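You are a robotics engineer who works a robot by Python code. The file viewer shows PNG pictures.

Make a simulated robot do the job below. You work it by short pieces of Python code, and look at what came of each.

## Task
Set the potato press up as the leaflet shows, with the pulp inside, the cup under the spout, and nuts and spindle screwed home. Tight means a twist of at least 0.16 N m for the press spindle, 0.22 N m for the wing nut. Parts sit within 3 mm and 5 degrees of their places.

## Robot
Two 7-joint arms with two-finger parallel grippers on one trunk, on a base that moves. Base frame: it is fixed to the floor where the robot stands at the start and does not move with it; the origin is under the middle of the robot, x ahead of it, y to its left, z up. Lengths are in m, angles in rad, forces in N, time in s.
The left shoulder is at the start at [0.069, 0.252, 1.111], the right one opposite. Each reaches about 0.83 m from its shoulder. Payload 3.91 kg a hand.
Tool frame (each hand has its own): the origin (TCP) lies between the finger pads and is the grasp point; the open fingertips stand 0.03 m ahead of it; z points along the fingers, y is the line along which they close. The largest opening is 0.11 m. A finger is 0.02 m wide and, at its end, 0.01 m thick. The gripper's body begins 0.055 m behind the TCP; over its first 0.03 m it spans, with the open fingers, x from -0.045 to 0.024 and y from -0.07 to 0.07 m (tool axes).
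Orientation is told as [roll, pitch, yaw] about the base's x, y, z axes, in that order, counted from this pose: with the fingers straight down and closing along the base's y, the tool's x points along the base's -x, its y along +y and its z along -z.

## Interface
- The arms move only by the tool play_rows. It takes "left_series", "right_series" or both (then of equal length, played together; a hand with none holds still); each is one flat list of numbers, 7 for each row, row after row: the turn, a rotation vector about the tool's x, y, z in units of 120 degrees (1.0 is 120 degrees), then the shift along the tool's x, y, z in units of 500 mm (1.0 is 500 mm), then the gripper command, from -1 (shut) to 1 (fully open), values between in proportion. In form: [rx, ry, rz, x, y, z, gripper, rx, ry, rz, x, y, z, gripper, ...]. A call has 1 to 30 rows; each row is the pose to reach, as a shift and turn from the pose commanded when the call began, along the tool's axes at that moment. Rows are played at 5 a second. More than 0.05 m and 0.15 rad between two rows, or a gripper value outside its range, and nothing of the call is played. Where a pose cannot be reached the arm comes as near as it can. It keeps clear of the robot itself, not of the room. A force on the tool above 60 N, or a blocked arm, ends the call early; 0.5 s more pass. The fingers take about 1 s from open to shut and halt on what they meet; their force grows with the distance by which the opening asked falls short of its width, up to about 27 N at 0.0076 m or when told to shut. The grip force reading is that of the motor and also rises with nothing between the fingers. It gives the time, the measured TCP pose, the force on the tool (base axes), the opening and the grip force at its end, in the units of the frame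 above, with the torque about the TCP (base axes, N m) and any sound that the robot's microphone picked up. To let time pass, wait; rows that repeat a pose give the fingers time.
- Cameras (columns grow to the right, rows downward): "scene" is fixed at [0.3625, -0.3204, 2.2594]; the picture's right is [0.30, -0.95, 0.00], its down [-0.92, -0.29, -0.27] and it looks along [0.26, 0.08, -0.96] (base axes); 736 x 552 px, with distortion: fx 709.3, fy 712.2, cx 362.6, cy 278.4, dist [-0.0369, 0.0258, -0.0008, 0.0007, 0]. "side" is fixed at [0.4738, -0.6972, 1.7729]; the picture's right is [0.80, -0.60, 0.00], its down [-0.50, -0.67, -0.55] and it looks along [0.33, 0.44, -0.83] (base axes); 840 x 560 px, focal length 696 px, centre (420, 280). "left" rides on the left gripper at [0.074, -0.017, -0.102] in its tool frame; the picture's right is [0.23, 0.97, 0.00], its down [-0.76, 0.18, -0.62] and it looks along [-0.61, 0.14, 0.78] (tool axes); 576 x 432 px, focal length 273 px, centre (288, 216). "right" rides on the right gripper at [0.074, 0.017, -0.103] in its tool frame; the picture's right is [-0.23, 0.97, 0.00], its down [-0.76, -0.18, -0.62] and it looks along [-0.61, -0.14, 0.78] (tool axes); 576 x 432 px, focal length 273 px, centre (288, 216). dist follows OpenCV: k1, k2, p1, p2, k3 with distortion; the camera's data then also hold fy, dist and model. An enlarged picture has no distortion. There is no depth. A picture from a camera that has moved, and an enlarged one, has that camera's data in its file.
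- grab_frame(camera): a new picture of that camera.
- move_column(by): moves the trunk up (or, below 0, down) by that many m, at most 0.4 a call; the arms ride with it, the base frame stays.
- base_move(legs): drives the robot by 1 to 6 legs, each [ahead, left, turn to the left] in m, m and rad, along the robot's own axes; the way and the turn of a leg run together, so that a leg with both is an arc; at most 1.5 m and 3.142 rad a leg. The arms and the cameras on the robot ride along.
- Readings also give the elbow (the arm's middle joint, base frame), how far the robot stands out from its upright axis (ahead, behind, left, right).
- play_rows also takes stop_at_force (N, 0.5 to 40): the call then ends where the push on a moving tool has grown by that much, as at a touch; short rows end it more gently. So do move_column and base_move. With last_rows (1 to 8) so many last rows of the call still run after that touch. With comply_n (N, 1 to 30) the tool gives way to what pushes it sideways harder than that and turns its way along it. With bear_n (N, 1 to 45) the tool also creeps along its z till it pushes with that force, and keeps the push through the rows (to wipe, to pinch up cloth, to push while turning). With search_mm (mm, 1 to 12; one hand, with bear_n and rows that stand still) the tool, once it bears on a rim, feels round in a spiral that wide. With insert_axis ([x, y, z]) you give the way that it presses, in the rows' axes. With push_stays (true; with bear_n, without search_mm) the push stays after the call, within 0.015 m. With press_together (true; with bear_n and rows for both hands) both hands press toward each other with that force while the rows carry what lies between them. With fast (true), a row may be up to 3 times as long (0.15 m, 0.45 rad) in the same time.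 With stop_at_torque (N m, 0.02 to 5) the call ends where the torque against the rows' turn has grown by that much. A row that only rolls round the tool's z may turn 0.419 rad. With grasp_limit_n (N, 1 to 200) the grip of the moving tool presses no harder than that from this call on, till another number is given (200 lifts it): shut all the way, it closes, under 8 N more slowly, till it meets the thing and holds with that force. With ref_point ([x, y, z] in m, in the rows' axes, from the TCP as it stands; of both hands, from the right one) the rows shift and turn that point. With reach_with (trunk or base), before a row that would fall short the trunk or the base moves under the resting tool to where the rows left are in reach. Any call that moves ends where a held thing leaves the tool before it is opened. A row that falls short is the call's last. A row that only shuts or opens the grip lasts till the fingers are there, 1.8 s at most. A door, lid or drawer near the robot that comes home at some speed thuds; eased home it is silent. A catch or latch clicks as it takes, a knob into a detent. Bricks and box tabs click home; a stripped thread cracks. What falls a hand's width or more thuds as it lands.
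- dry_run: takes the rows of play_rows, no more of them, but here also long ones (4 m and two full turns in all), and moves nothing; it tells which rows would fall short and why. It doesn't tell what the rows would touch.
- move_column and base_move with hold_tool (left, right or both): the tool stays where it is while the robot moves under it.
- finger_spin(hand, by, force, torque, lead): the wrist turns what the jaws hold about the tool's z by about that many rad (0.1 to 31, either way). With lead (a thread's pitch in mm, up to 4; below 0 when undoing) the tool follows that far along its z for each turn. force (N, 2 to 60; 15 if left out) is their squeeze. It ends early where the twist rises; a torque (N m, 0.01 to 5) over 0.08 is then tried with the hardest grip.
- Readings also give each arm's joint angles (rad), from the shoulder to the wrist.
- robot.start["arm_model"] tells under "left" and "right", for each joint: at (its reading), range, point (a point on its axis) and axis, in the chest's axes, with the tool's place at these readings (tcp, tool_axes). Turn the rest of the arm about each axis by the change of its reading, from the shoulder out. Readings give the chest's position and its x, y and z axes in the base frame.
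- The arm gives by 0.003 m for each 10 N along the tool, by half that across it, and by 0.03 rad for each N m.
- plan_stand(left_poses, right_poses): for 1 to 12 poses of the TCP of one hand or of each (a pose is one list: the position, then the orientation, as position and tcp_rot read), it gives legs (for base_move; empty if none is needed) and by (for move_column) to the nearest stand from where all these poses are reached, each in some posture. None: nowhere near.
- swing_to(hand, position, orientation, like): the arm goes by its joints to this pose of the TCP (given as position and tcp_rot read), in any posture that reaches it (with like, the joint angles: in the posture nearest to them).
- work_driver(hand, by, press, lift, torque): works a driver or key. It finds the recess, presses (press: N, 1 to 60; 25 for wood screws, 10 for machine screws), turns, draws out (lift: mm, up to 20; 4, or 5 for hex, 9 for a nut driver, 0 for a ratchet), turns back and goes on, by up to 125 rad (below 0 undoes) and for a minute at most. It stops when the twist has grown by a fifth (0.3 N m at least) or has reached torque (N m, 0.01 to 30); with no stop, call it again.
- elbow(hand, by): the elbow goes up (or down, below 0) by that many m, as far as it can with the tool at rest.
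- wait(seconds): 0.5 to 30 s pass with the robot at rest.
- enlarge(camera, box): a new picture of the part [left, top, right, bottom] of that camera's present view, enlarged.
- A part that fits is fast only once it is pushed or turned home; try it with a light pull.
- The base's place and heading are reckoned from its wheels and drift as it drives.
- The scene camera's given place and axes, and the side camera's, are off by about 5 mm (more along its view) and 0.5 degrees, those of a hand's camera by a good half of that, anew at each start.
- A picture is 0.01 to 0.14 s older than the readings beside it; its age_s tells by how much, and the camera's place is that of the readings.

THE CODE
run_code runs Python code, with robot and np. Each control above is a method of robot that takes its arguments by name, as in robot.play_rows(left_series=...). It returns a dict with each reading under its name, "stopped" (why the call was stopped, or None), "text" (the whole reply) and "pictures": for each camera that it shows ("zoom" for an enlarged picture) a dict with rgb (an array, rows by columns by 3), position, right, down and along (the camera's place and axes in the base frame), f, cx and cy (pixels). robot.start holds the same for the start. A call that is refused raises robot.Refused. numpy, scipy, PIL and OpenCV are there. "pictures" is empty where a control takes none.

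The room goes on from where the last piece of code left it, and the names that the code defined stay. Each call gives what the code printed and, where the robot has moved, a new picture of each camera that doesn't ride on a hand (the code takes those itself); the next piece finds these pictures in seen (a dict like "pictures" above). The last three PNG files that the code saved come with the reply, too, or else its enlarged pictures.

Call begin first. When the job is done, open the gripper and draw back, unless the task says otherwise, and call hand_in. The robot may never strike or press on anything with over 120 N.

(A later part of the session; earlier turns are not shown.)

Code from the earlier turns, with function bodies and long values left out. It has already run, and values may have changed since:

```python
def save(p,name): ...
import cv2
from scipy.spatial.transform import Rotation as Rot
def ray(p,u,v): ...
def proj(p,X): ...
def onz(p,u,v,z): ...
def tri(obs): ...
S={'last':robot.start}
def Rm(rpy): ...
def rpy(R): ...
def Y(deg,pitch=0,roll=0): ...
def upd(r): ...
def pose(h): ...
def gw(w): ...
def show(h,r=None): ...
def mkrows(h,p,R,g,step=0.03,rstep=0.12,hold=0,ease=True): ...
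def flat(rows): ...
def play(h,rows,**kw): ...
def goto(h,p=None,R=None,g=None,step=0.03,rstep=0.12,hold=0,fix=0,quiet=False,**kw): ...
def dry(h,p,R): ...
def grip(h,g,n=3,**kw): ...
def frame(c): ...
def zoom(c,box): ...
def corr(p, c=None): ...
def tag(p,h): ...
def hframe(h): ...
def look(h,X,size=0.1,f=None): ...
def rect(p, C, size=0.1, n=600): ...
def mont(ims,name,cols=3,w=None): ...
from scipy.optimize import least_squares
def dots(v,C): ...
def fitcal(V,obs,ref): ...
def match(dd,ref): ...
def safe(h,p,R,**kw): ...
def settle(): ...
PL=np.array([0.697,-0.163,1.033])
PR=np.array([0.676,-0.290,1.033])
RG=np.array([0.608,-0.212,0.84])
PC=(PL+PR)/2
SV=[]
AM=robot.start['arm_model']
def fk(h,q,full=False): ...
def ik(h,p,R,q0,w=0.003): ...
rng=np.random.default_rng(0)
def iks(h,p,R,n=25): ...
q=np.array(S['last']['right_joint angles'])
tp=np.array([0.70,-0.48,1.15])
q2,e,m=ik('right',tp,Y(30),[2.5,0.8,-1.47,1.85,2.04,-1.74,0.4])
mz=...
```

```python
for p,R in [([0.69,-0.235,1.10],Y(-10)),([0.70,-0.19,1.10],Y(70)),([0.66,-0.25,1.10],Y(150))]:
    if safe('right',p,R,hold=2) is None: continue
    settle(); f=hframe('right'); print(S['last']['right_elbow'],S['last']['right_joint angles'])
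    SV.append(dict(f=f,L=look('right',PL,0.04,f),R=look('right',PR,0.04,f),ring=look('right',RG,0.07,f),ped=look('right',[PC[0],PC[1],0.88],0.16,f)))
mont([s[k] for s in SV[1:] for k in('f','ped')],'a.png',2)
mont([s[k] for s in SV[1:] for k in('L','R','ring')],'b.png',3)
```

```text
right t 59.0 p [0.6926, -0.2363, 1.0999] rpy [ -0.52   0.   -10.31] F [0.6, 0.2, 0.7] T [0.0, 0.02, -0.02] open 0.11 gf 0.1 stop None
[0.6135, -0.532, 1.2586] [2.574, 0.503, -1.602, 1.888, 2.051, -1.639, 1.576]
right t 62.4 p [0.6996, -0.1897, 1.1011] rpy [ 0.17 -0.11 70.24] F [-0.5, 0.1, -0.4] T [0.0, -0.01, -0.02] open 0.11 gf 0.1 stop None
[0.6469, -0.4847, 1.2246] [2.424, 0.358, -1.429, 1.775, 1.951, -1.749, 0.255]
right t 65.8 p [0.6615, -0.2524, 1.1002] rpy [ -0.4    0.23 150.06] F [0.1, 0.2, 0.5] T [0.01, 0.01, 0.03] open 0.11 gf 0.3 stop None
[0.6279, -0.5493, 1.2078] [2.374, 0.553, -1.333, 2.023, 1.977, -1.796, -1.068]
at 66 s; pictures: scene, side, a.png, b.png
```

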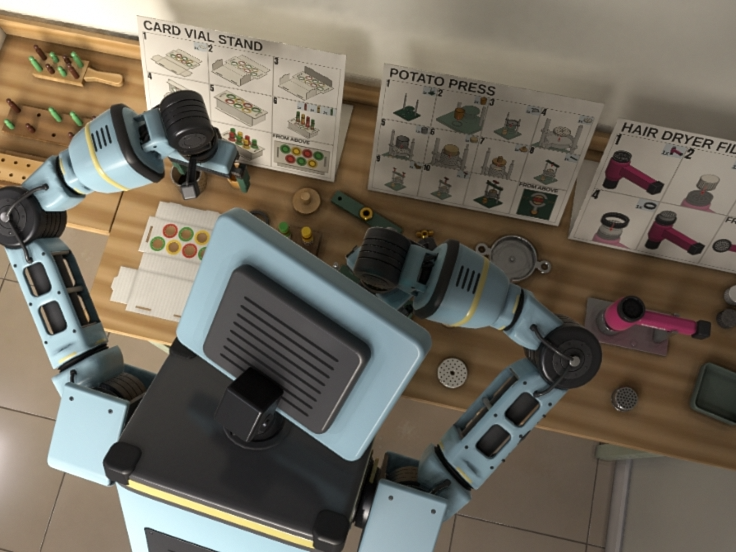

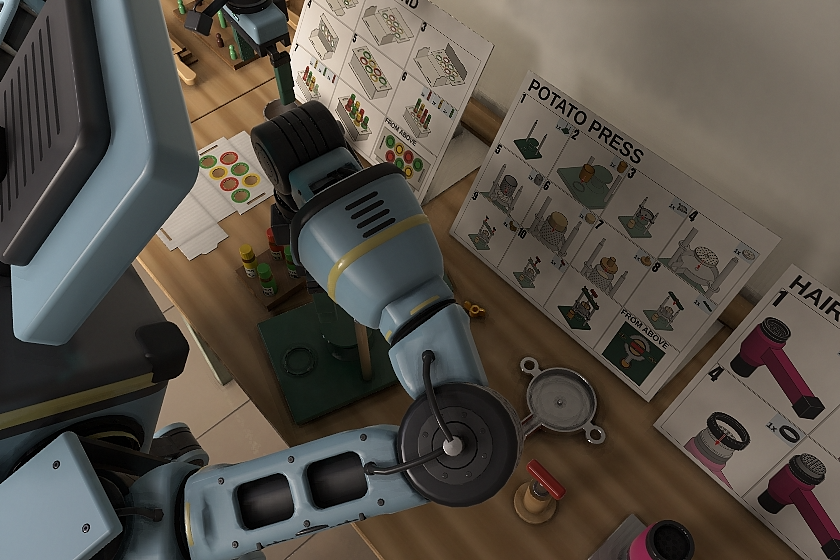

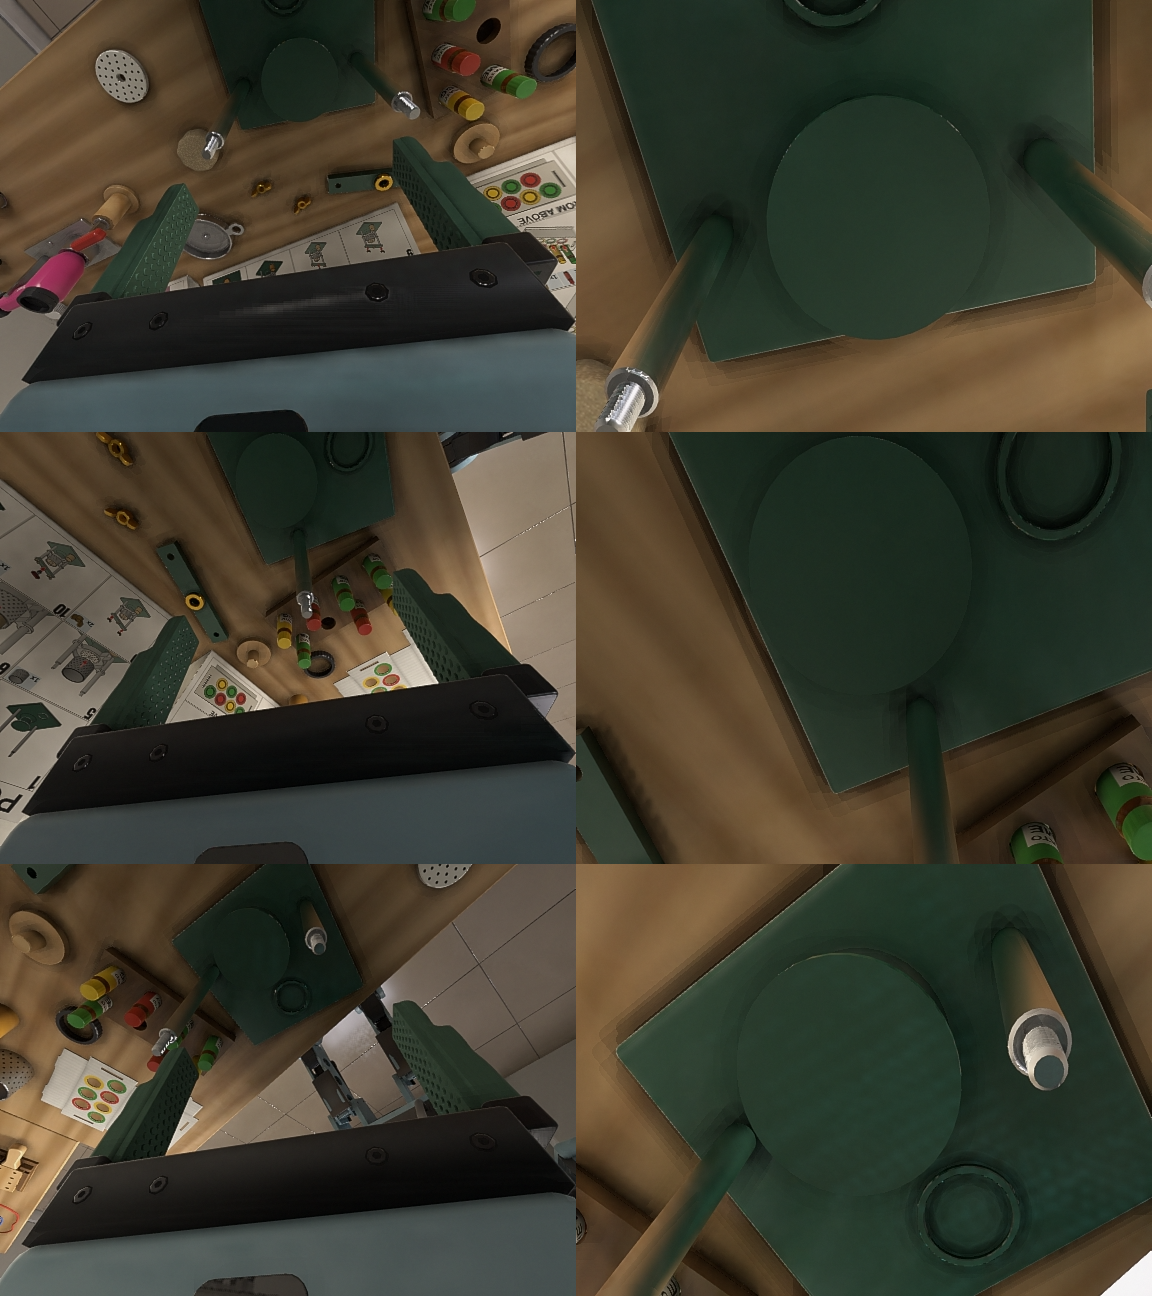

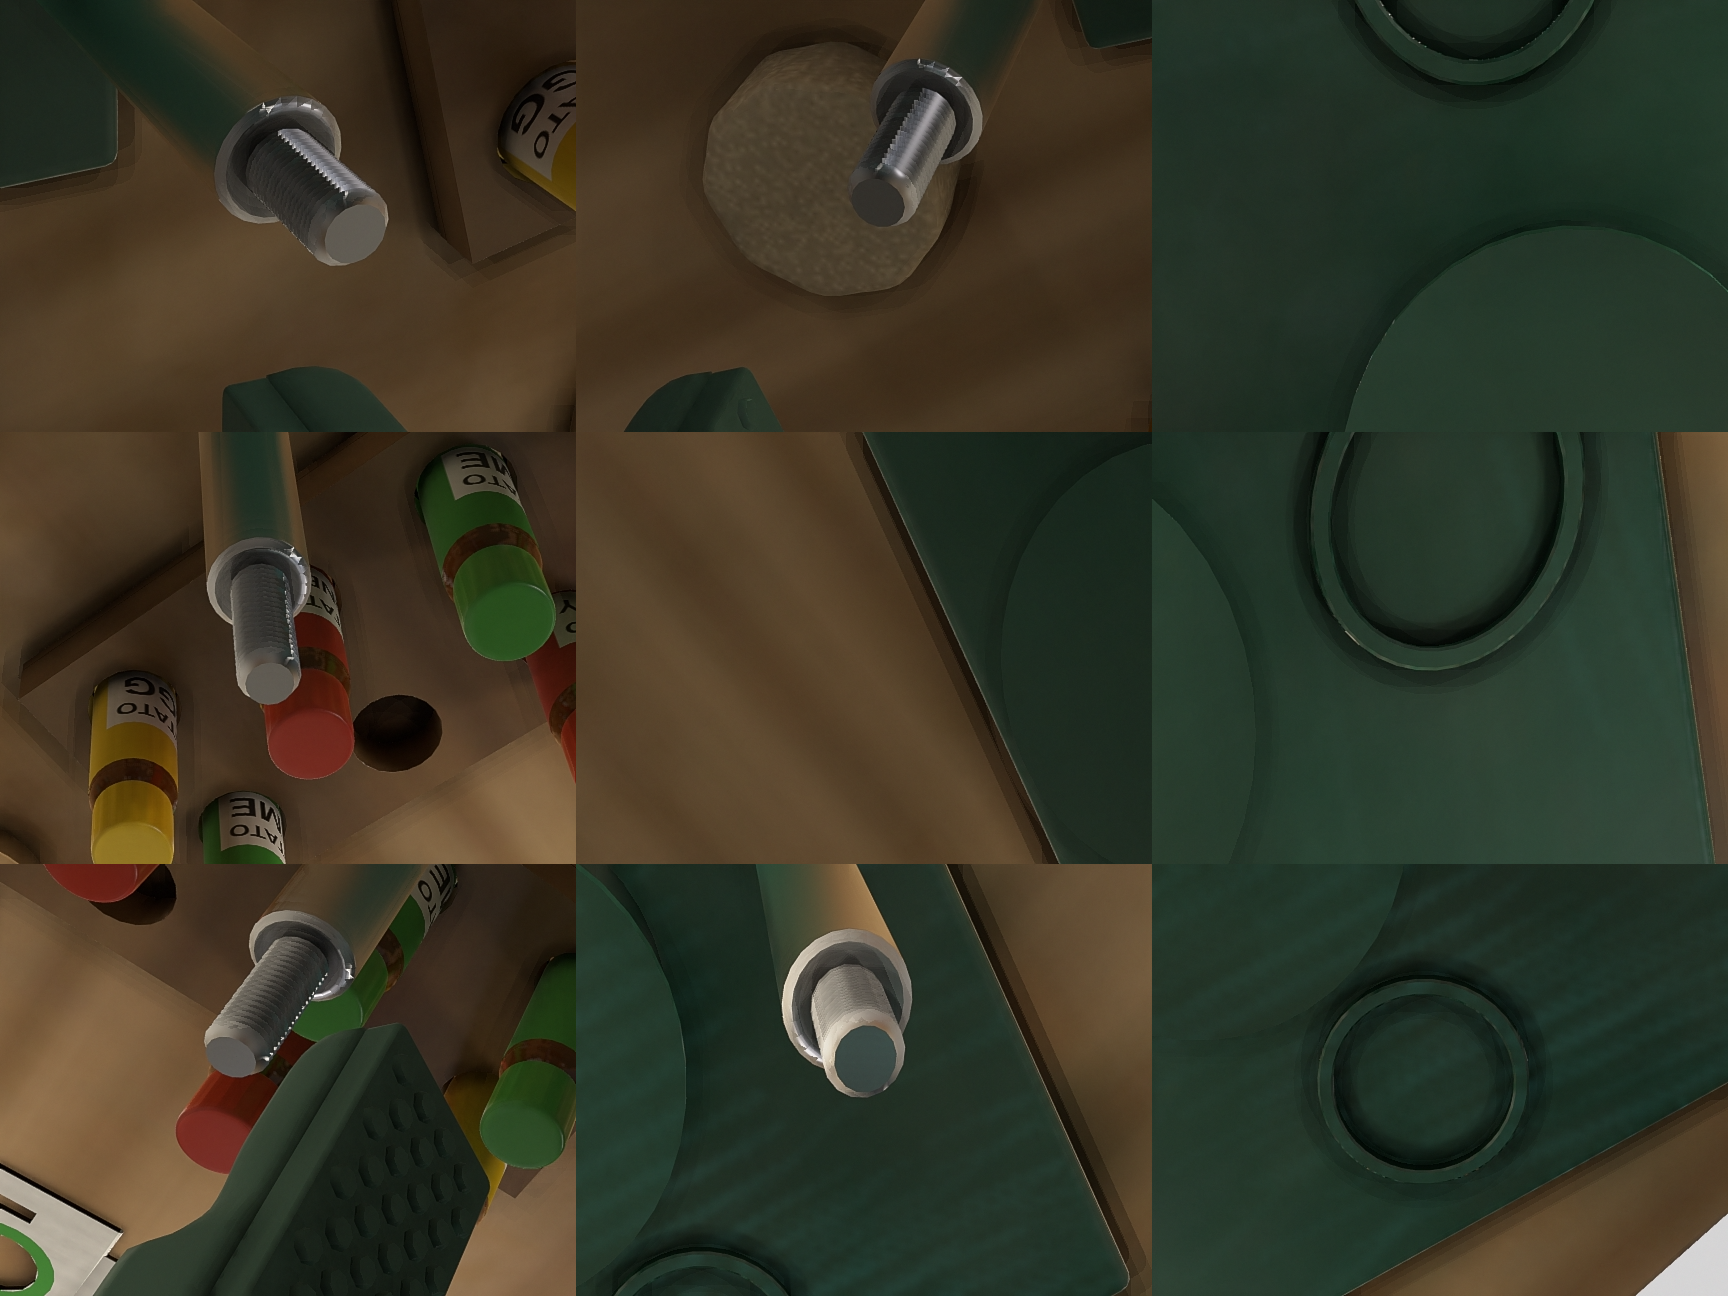

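```python
PL,e=tri([(SV[1]['L'],356,233),(SV[2]['L'],268,251),(SV[3]['L'],231,192)]);print('PL',PL,e)
PR,e=tri([(SV[0]['R'],284,197),(SV[1]['R'],301,202),(SV[3]['R'],289,194)]);print('PR',PR,e)
print(tri([(SV[1]['L'],278,160),(SV[2]['L'],258,151),(SV[3]['L'],302,91)]))
print(tri([(SV[0]['R'],270,95),(SV[1]['R'],352,112),(SV[3]['R'],271,134)]))
PC=(PL+PR)/2; print(PC,np.linalg.norm(PL-PR),np.degrees(np.arctan2(*(PL-PR)[[1,0]])))
from scipy.ndimage import map_coordinates, gaussian_filter
def circ(C,r,n=72,a0=0,a1=360):
    a=np.radians(np.linspace(a0,a1,n,endpoint=False)); return np.c_[C[0]+r*np.cos(a),C[1]+r*np.sin(a),np.full(n,C[2])]
def fitcirc(V,C,r,win=0.002,fixz=False,fixr=False,it=3,sign=0,arcs=None,verbose=True):
    C=np.array(C,float)
    ims=[gaussian_filter(np.log(np.asarray(v['rgb']).astype(float)+8),(1,1,0)) for v in V]
    for k in range(it):
        pts=[]
        for iv,(v,im) in enumerate(zip(V,ims)):
            a0,a1=(0,360) if arcs is None or arcs[iv] is None else arcs[iv]
            ds=np.linspace(-win,win,41)
            uv=np.array([proj(v,circ(C,r+d,90,a0,a1)) for d in ds])
            ok=((uv[...,0]>2)&(uv[...,0]<im.shape[1]-2)&(uv[...,1]>2)&(uv[...,1]<im.shape[0]-2)).all(0)
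            val=np.stack([map_coordinates(im[...,c],[uv[...,1]-.5,uv[...,0]-.5],order=1) for c in range(3)],-1)
            gr=np.gradient(val,axis=0)
            g=np.linalg.norm(gr,axis=-1) if sign==0 else sign*gr.mean(-1)
            j=g.argmax(0); pts.append(uv[j,np.arange(90)][ok&(j>0)&(j<40)])
        def res(x):
            z=C[2] if fixz else x[2]; rr=r if fixr else x[3]; out=[]
            for v,P in zip(V,pts):
                if len(P)==0: continue
                d=((P[:,0:1]-v['cx'])/v['f'])*v['right']+((P[:,1:2]-v['cy'])/v.get('fy',v['f']))*v['down']+v['along']
                X=v['position']+d*((z-v['position'][2])/d[:,2:3]); out.append(np.linalg.norm(X[:,:2]-x[:2],axis=1)-rr)
            return np.concatenate(out)*1000
        s=least_squares(res,np.r_[C,r],loss='cauchy',f_scale=0.15,x_scale=0.001)
        C=np.array([s.x[0],s.x[1],C[2] if fixz else s.x[2]]); r=r if fixr else s.x[3]; win=max(win*0.6,0.0006)
    if verbose: print('circle',C,'r',round(r,5),'med',np.median(np.abs(s.fun)).round(3),'n',len(s.fun))
    return C,r
def over(v,curves,gain=1.5):
    im=np.clip(np.asarray(v['rgb']).astype(float)*gain,0,255).astype(np.uint8).copy()
    cols=[(0,255,255),(255,0,255),(255,255,0),(0,255,0),(255,80,80)]
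    for k,c in enumerate(curves):
        for u in proj(v,c):
            if np.all(np.abs(u)<5000): cv2.circle(im,(int(round((u[0]-.5)*8)),int(round((u[1]-.5)*8))),8,cols[k%5],-1,cv2.LINE_AA,3)
    return im
RG,e=tri([(SV[0]['ring'],300,226),(SV[3]['ring'],271,215)]);print(RG,e)
Vs=[SV[0]['ring'],SV[2]['ring'],SV[3]['ring']]
print(np.linalg.norm(onz(Vs[2],183,215,RG[2])-RG),np.linalg.norm(onz(Vs[2],168,215,RG[2])-RG))
RG,rin=fitcirc(Vs,RG,np.linalg.norm(onz(Vs[2],183,215,RG[2])-RG),sign=1)
Pd,e=tri([(SV[1]['ped'],302,217),(SV[2]['ped'],284,133),(SV[3]['ped'],274,210)]);print(Pd,e)
Vp=[s['ped'] for s in SV]
Pd,rp=fitcirc(Vp,Pd,np.linalg.norm(onz(Vp[1],191,217,Pd[2])-Pd),win=0.003)
print('corner',tri([(SV[0]['ped'],288,373),(SV[1]['ped'],517,283),(SV[2]['ped'],259,360),(SV[3]['ped'],40,186)]))
mont([over(v,[circ(RG,rin)]) for v in Vs]+[over(v,[circ(Pd,rp)]) for v in Vp[:3]],'a.png',3,w=480)
```

```text
PL [ 0.7033 -0.1562  1.0275] [0.0009, 0.0008, 0.0002]
PR [ 0.6764 -0.2903  1.0284] [0.0004, 0.0004, 0.0006]
(array([ 0.7033, -0.1562,  1.002 ]), [0.001, 0.001, 0.0001])
(array([ 0.6766, -0.2903,  1.0029]), [0.0005, 0.0005, 0.0009])
[ 0.6899 -0.2233  1.0279] 0.13674681271083505 78.66647687064658
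[ 0.6085 -0.207   0.8348] [0.0011, 0.0011]
0.019921050778295975 0.023354484114283116
circle [ 0.6088 -0.2078  0.8378] r 0.02051 med 0.234 n 192
[ 0.69   -0.2236  0.8717] [0.0015, 0.0031, 0.0016]
circle [ 0.6905 -0.2232  0.8749] r 0.04223 med 0.268 n 274
corner (array([ 0.7604, -0.1471,  0.8324]), [0.0007, 0.0015, 0.0014, 0.0005])
at 66 s; pictures: a.png
```

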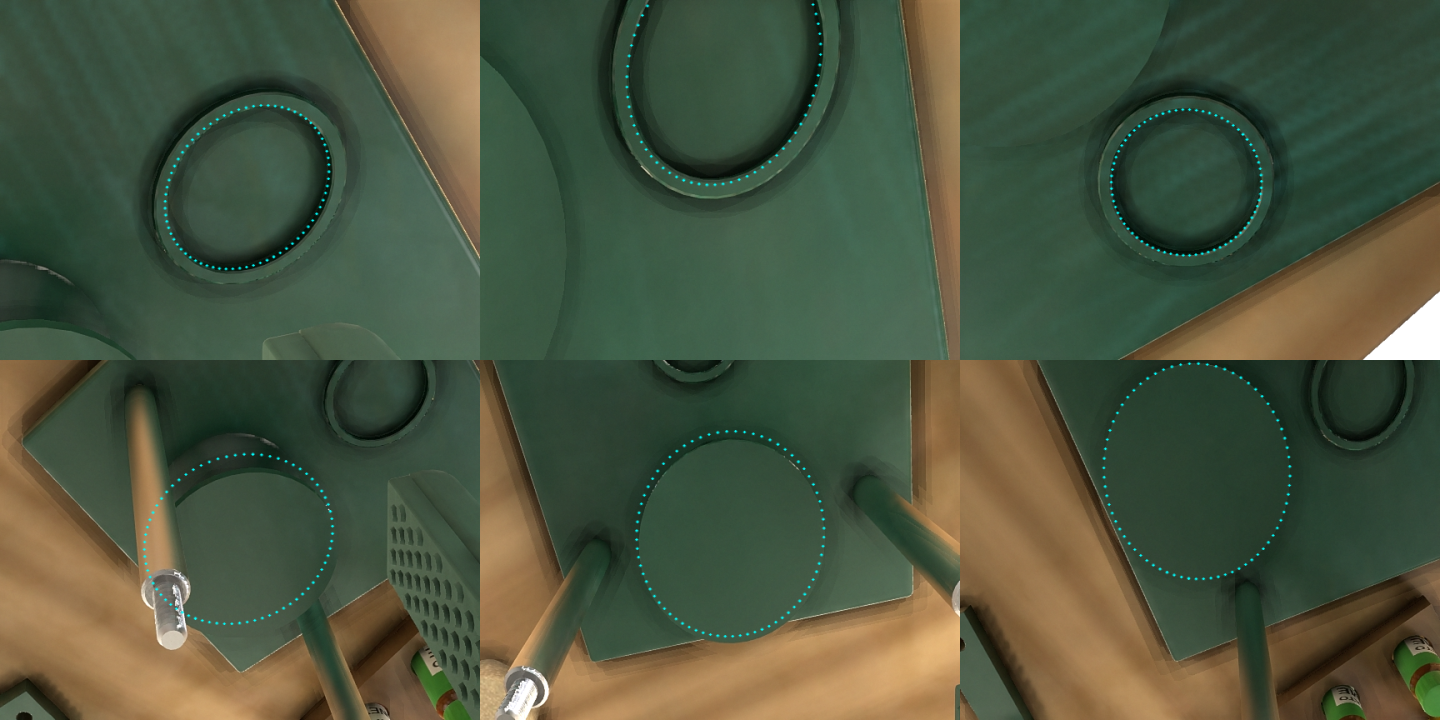

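```python
Pd,rp=fitcirc(Vp,[PC[0],PC[1],0.89],0.039,win=0.003)
mont([over(v,[circ(Pd,rp)]) for v in Vp],'c.png',4,w=400)
TR=np.array([0.883,-0.483,0.83]);PU=np.array([0.728,-0.392,0.843]);SP=np.array([0.756,-0.571,0.92])
TV=[]
safe('right',[0.72,-0.36,1.10],Y(90))
for p,R in [([0.76,-0.42,0.99],Y(80)),([0.85,-0.47,0.95],Y(80)),([0.85,-0.47,0.95],Y(0)),([0.74,-0.45,1.0],Y(-20))]:
    if safe('right',p,R,hold=2) is None: continue
    settle(); f=hframe('right'); print(S['last']['right_elbow'],S['last']['right_joint angles'])
    TV.append(dict(f=f,tray=look('right',TR,0.15,f),pulp=look('right',PU,0.09,f),sp=look('right',SP-[0,0,0.04],0.14,f)))
mont([s[k] for s in TV for k in('f','tray')],'a.png',2)
mont([s[k] for s in TV for k in('pulp','sp')],'b.png',2)
```

```text
circle [ 0.6897 -0.2243  0.8918] r 0.04011 med 0.406 n 281
right t 68.6 p [0.7181, -0.3576, 1.1002] rpy [ 0.17  0.17 90.13] F [0.7, 0.4, -0.3] T [0.01, 0.0, 0.01] open 0.11 gf 0.2 stop None
right t 70.2 p [0.7606, -0.4218, 0.9875] rpy [ 0.06 -0.11 79.98] F [-0.5, 0.2, 0.0] T [-0.02, 0.05, 0.01] open 0.11 gf 0.1 stop None
[0.5577, -0.6546, 1.148] [2.232, 0.956, -1.576, 1.894, 1.698, -1.66, -0.452]
right t 72.1 p [0.8507, -0.4703, 0.9521] rpy [ 0.11  0.   80.1 ] F [0.3, 0.3, 0.7] T [-0.01, 0.0, 0.01] open 0.11 gf 0.0 stop None
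[0.588, -0.6278, 1.1311] [2.183, 0.85, -1.628, 1.484, 1.639, -1.597, -0.761]
right t 75.5 p [0.849, -0.4702, 0.9487] rpy [-0.17 -0.06 -0.4 ] F [0.2, 0.1, 0.5] T [-0.01, 0.02, 0.0] open 0.11 gf 0.0 stop None
[0.5844, -0.6293, 1.1379] [2.215, 0.852, -1.682, 1.496, 1.658, -1.567, 0.646]
right t 77.6 p [0.7415, -0.4522, 1.001] rpy [  0.34  -0.11 -19.94] F [0.1, -0.9, -0.2] T [0.01, -0.01, 0.0] open 0.11 gf 0.1 stop None
[0.5266, -0.6721, 1.1552] [2.307, 1.059, -1.62, 1.951, 1.735, -1.667, 1.246]
at 78 s; pictures: scene, side, c.png, a.png, b.png
```

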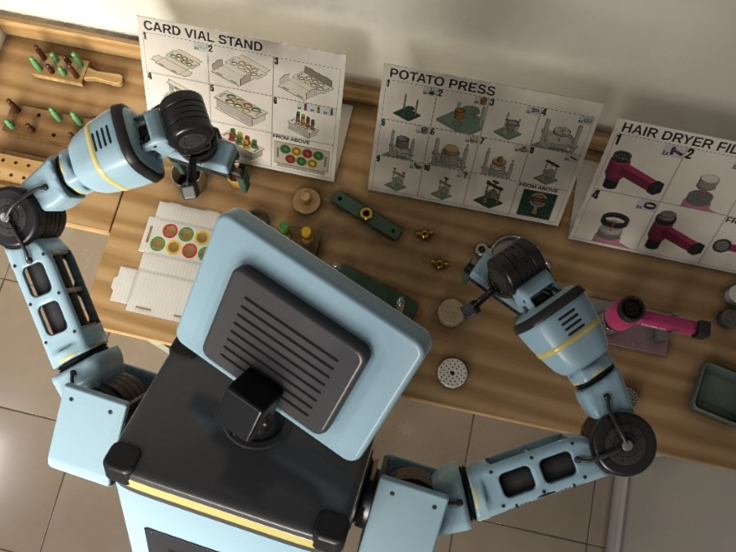

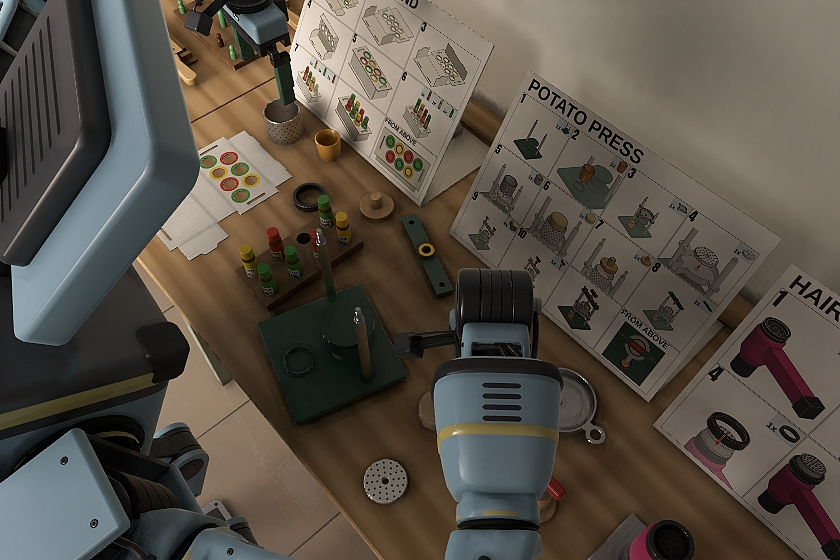

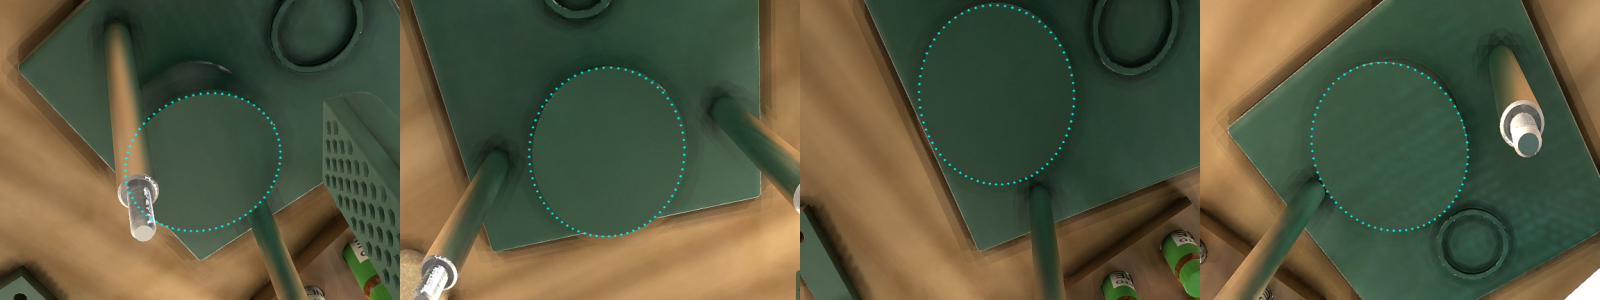

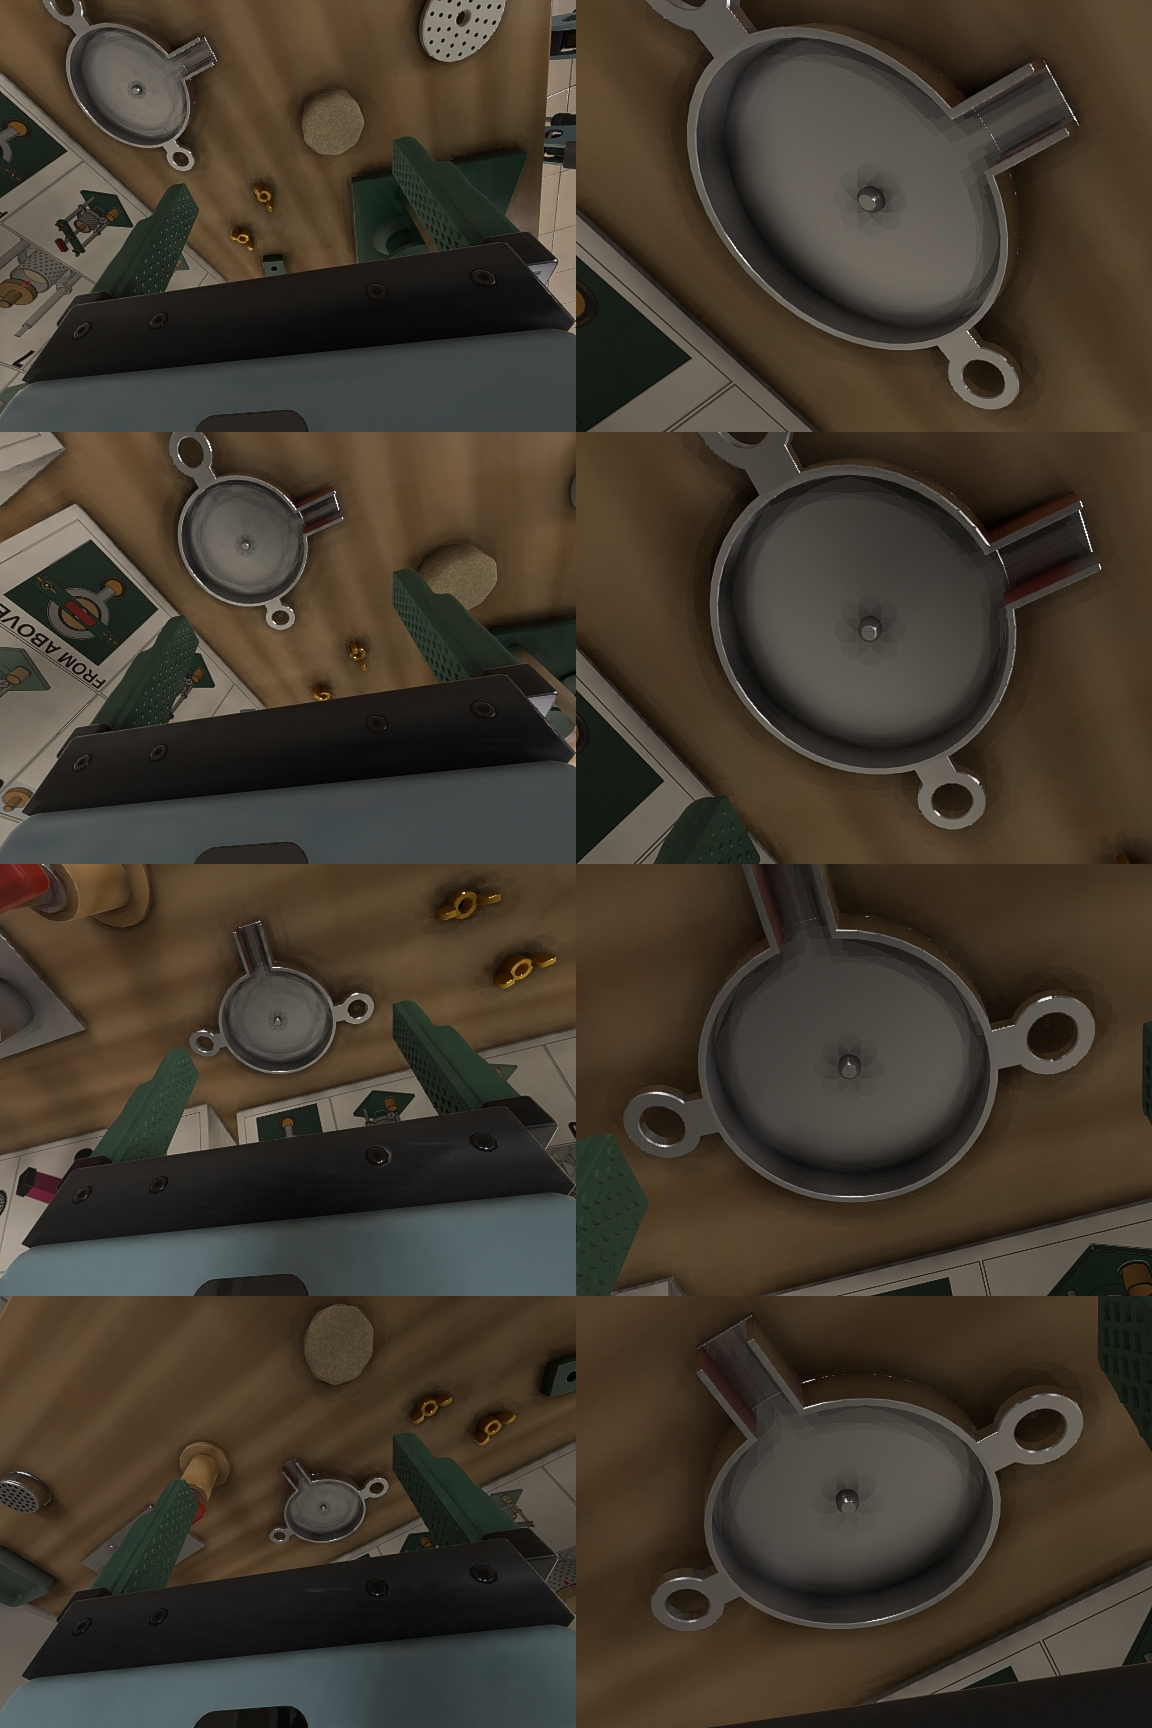

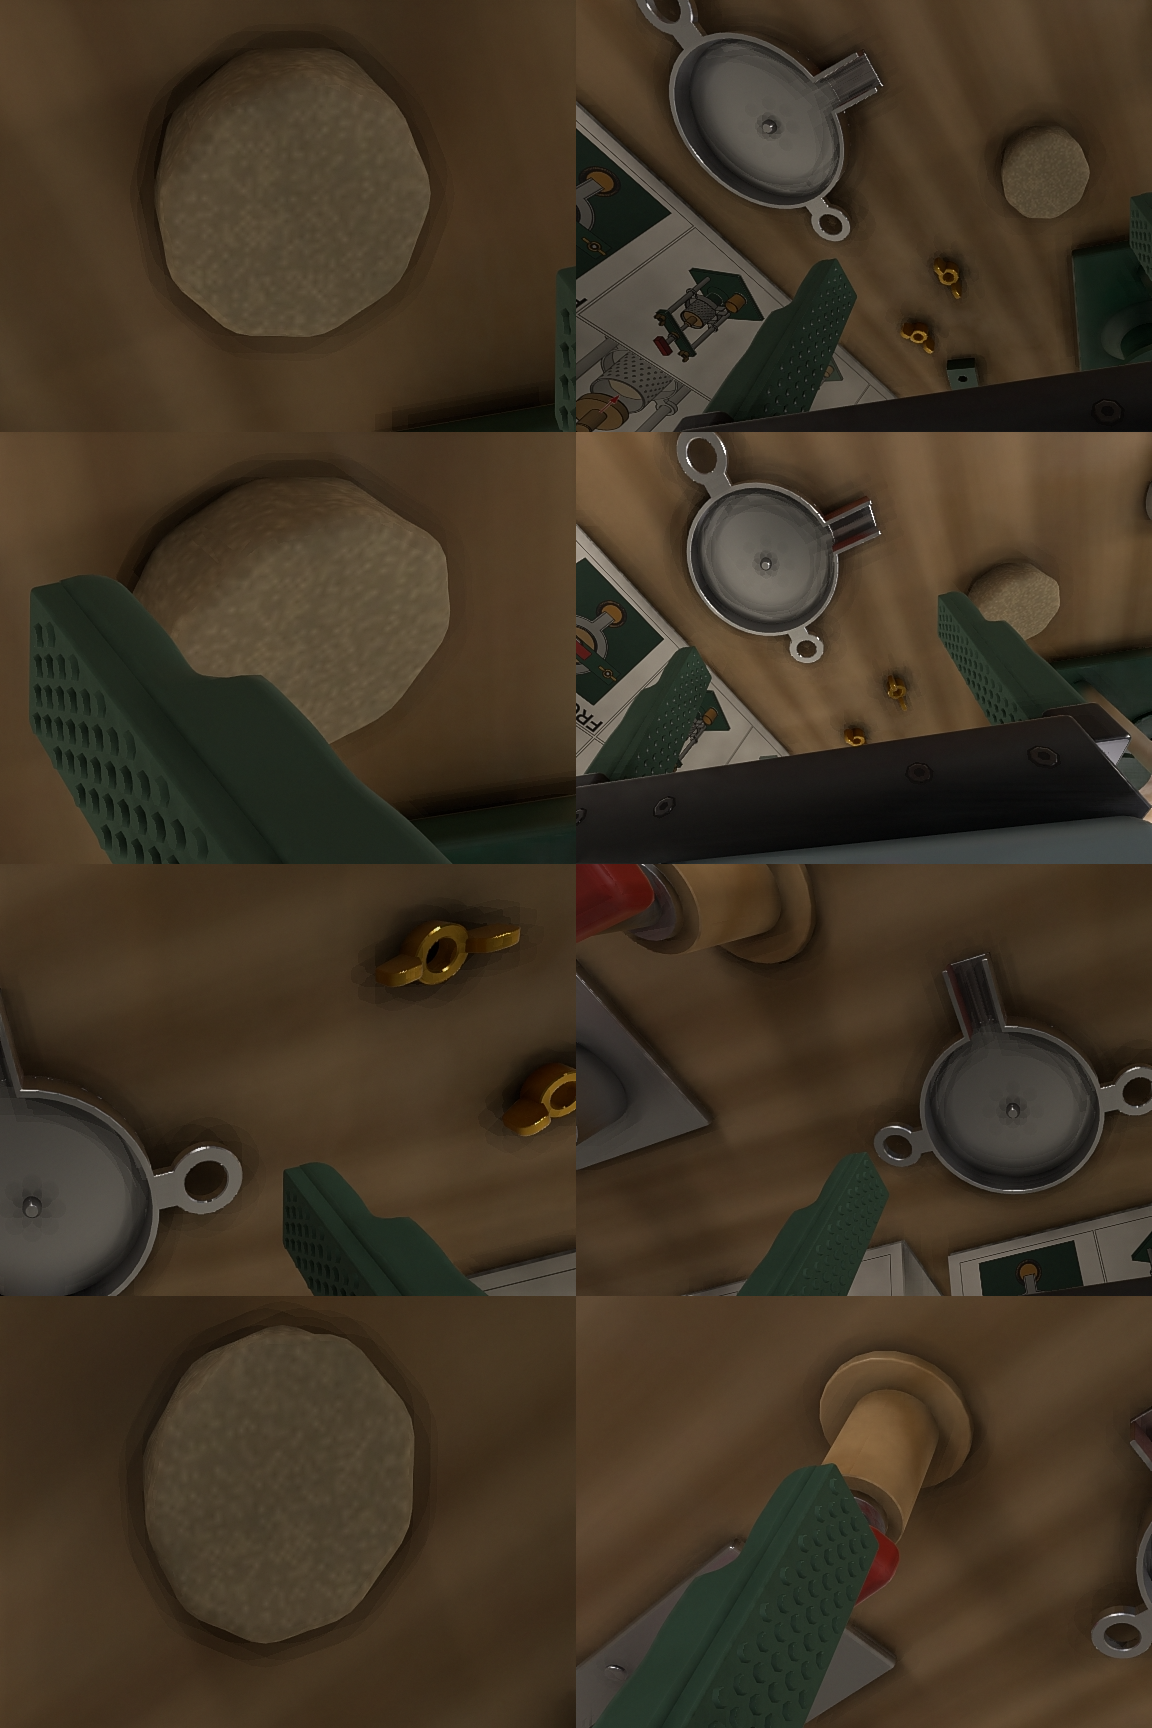

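```python
T=[s['tray'] for s in TV]
EL,e=tri([(T[0],408,377),(T[1],376,368),(T[2],477,170),(T[3],465,132)]);print('earL',EL,e)
ER,e=tri([(T[2],86,258),(T[3],111,305)]);print('earR',ER,e)
PEG,e=tri([(T[0],293,201),(T[1],293,200),(T[2],273,205),(T[3],272,208)]);print('peg',PEG,e)
EL,r1=fitcirc(T,EL,0.0085,sign=1); ER,r2=fitcirc(T[2:],[ER[0],ER[1],EL[2]],0.0085,sign=1,fixz=True)
TC=(EL+ER)/2; print(TC,np.linalg.norm(EL-ER),np.degrees(np.arctan2(*(EL-ER)[[1,0]])))
ro=np.linalg.norm(onz(T[2],273,338,TC[2])-TC); print(ro)
TC2,ro=fitcirc(T,TC,ro,sign=-1,win=0.0015); TC3,ri=fitcirc(T,TC2,ro-0.0025,sign=1,win=0.001)
print('spout',tri([(T[1],503,62),(TV[2]['sp'],413,90),(T[3],178,19)]))
print('spout top',tri([(T[1],524,136),(TV[2]['sp'],367,108),(T[3],123,71)]))
mont([over(v,[circ(EL,r1,24),circ(ER,r2,24),circ(TC2,ro),circ(TC3,ri)]) for v in T],'a.png',2)
CU=np.array([0.876,0.129,0.87]);BA=np.array([0.84,0.222,0.88]);PT=np.array([0.875,-0.028,0.85])
LV=[]
for p,R in [([0.83,0.16,0.99],Y(0)),([0.82,0.15,0.99],Y(-70)),([0.82,0.16,0.99],Y(60)),([0.83,0.02,0.99],Y(-30))]:
    if safe('left',p,R,hold=2) is None: continue
    settle(); f=hframe('left'); print(S['last']['left_elbow'],S['last']['left_joint angles'])
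    LV.append(dict(f=f,cup=look('left',CU-[0,0,0.02],0.1,f),bas=look('left',BA-[0,0,0.02],0.13,f),pl=look('left',PT,0.1,f)))
mont([s['f'] for s in LV],'b.png',2)
mont([s[k] for s in LV for k in('cup','bas','pl')],'c.png',3)
```

```text
earL [ 0.8779 -0.4185  0.8371] [0.0002, 0.0001, 0.0006, 0.0003]
earR [ 0.8787 -0.5543  0.8379] [0.0003, 0.0003]
peg [ 0.879  -0.4867  0.8278] [0.0006, 0.0004, 0.0007, 0.0004]
circle [ 0.8777 -0.4187  0.8383] r 0.00798 med 0.198 n 312
circle [ 0.8799 -0.5548  0.8383] r 0.00789 med 0.113 n 180
[ 0.8788 -0.4868  0.8383] 0.1361015937901054 90.95946957423934
0.050161344803450365
circle [ 0.879  -0.4868  0.8385] r 0.0501 med 0.156 n 291
circle [ 0.8789 -0.4868  0.8386] r 0.04737 med 0.172 n 301
spout (array([ 0.804 , -0.4854,  0.8033]), [0.0099, 0.0045, 0.0068])
spout top (array([ 0.798 , -0.4899,  0.8571]), [0.0074, 0.0044, 0.0063])
left t 79.6 p [0.8275, 0.1604, 0.993] rpy [0.   0.17 0.11] F [0.5, 0.1, 0.4] T [0.0, 0.02, -0.03] open 0.1101 gf 0.0 stop None
[0.5765, 0.3383, 1.1525] [2.25, 0.859, -1.616, 1.573, 1.686, -1.66, 0.716]
left t 83.0 p [0.8201, 0.1489, 0.9851] rpy [ -0.06  -0.23 -69.96] F [0.1, 0.8, 0.5] T [0.03, -0.01, -0.03] open 0.1101 gf 0.0 stop None
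[0.5792, 0.3388, 1.1484] [2.238, 0.86, -1.6, 1.616, 1.682, -1.655, -0.464]
left t 87.8 p [0.8213, 0.1623, 0.9917] rpy [ 0.    0.   59.76] F [-0.6, -0.6, -0.4] T [0.0, -0.02, -0.02] open 0.1101 gf 0.0 stop None
[0.5703, 0.3418, 1.1562] [2.231, 0.878, -1.627, 1.607, 1.681, -1.639, 1.77]
left t 91.8 p [0.8315, 0.0194, 0.9887] rpy [ -0.17   0.11 -29.74] F [-0.1, 0.4, 0.3] T [-0.01, 0.01, -0.03] open 0.1101 gf 0.0 stop None
[0.6365, 0.2559, 1.1515] [2.175, 0.559, -1.557, 1.534, 1.667, -1.646, 0.457]
at 92 s; pictures: scene, side, a.png, b.png, c.png
```

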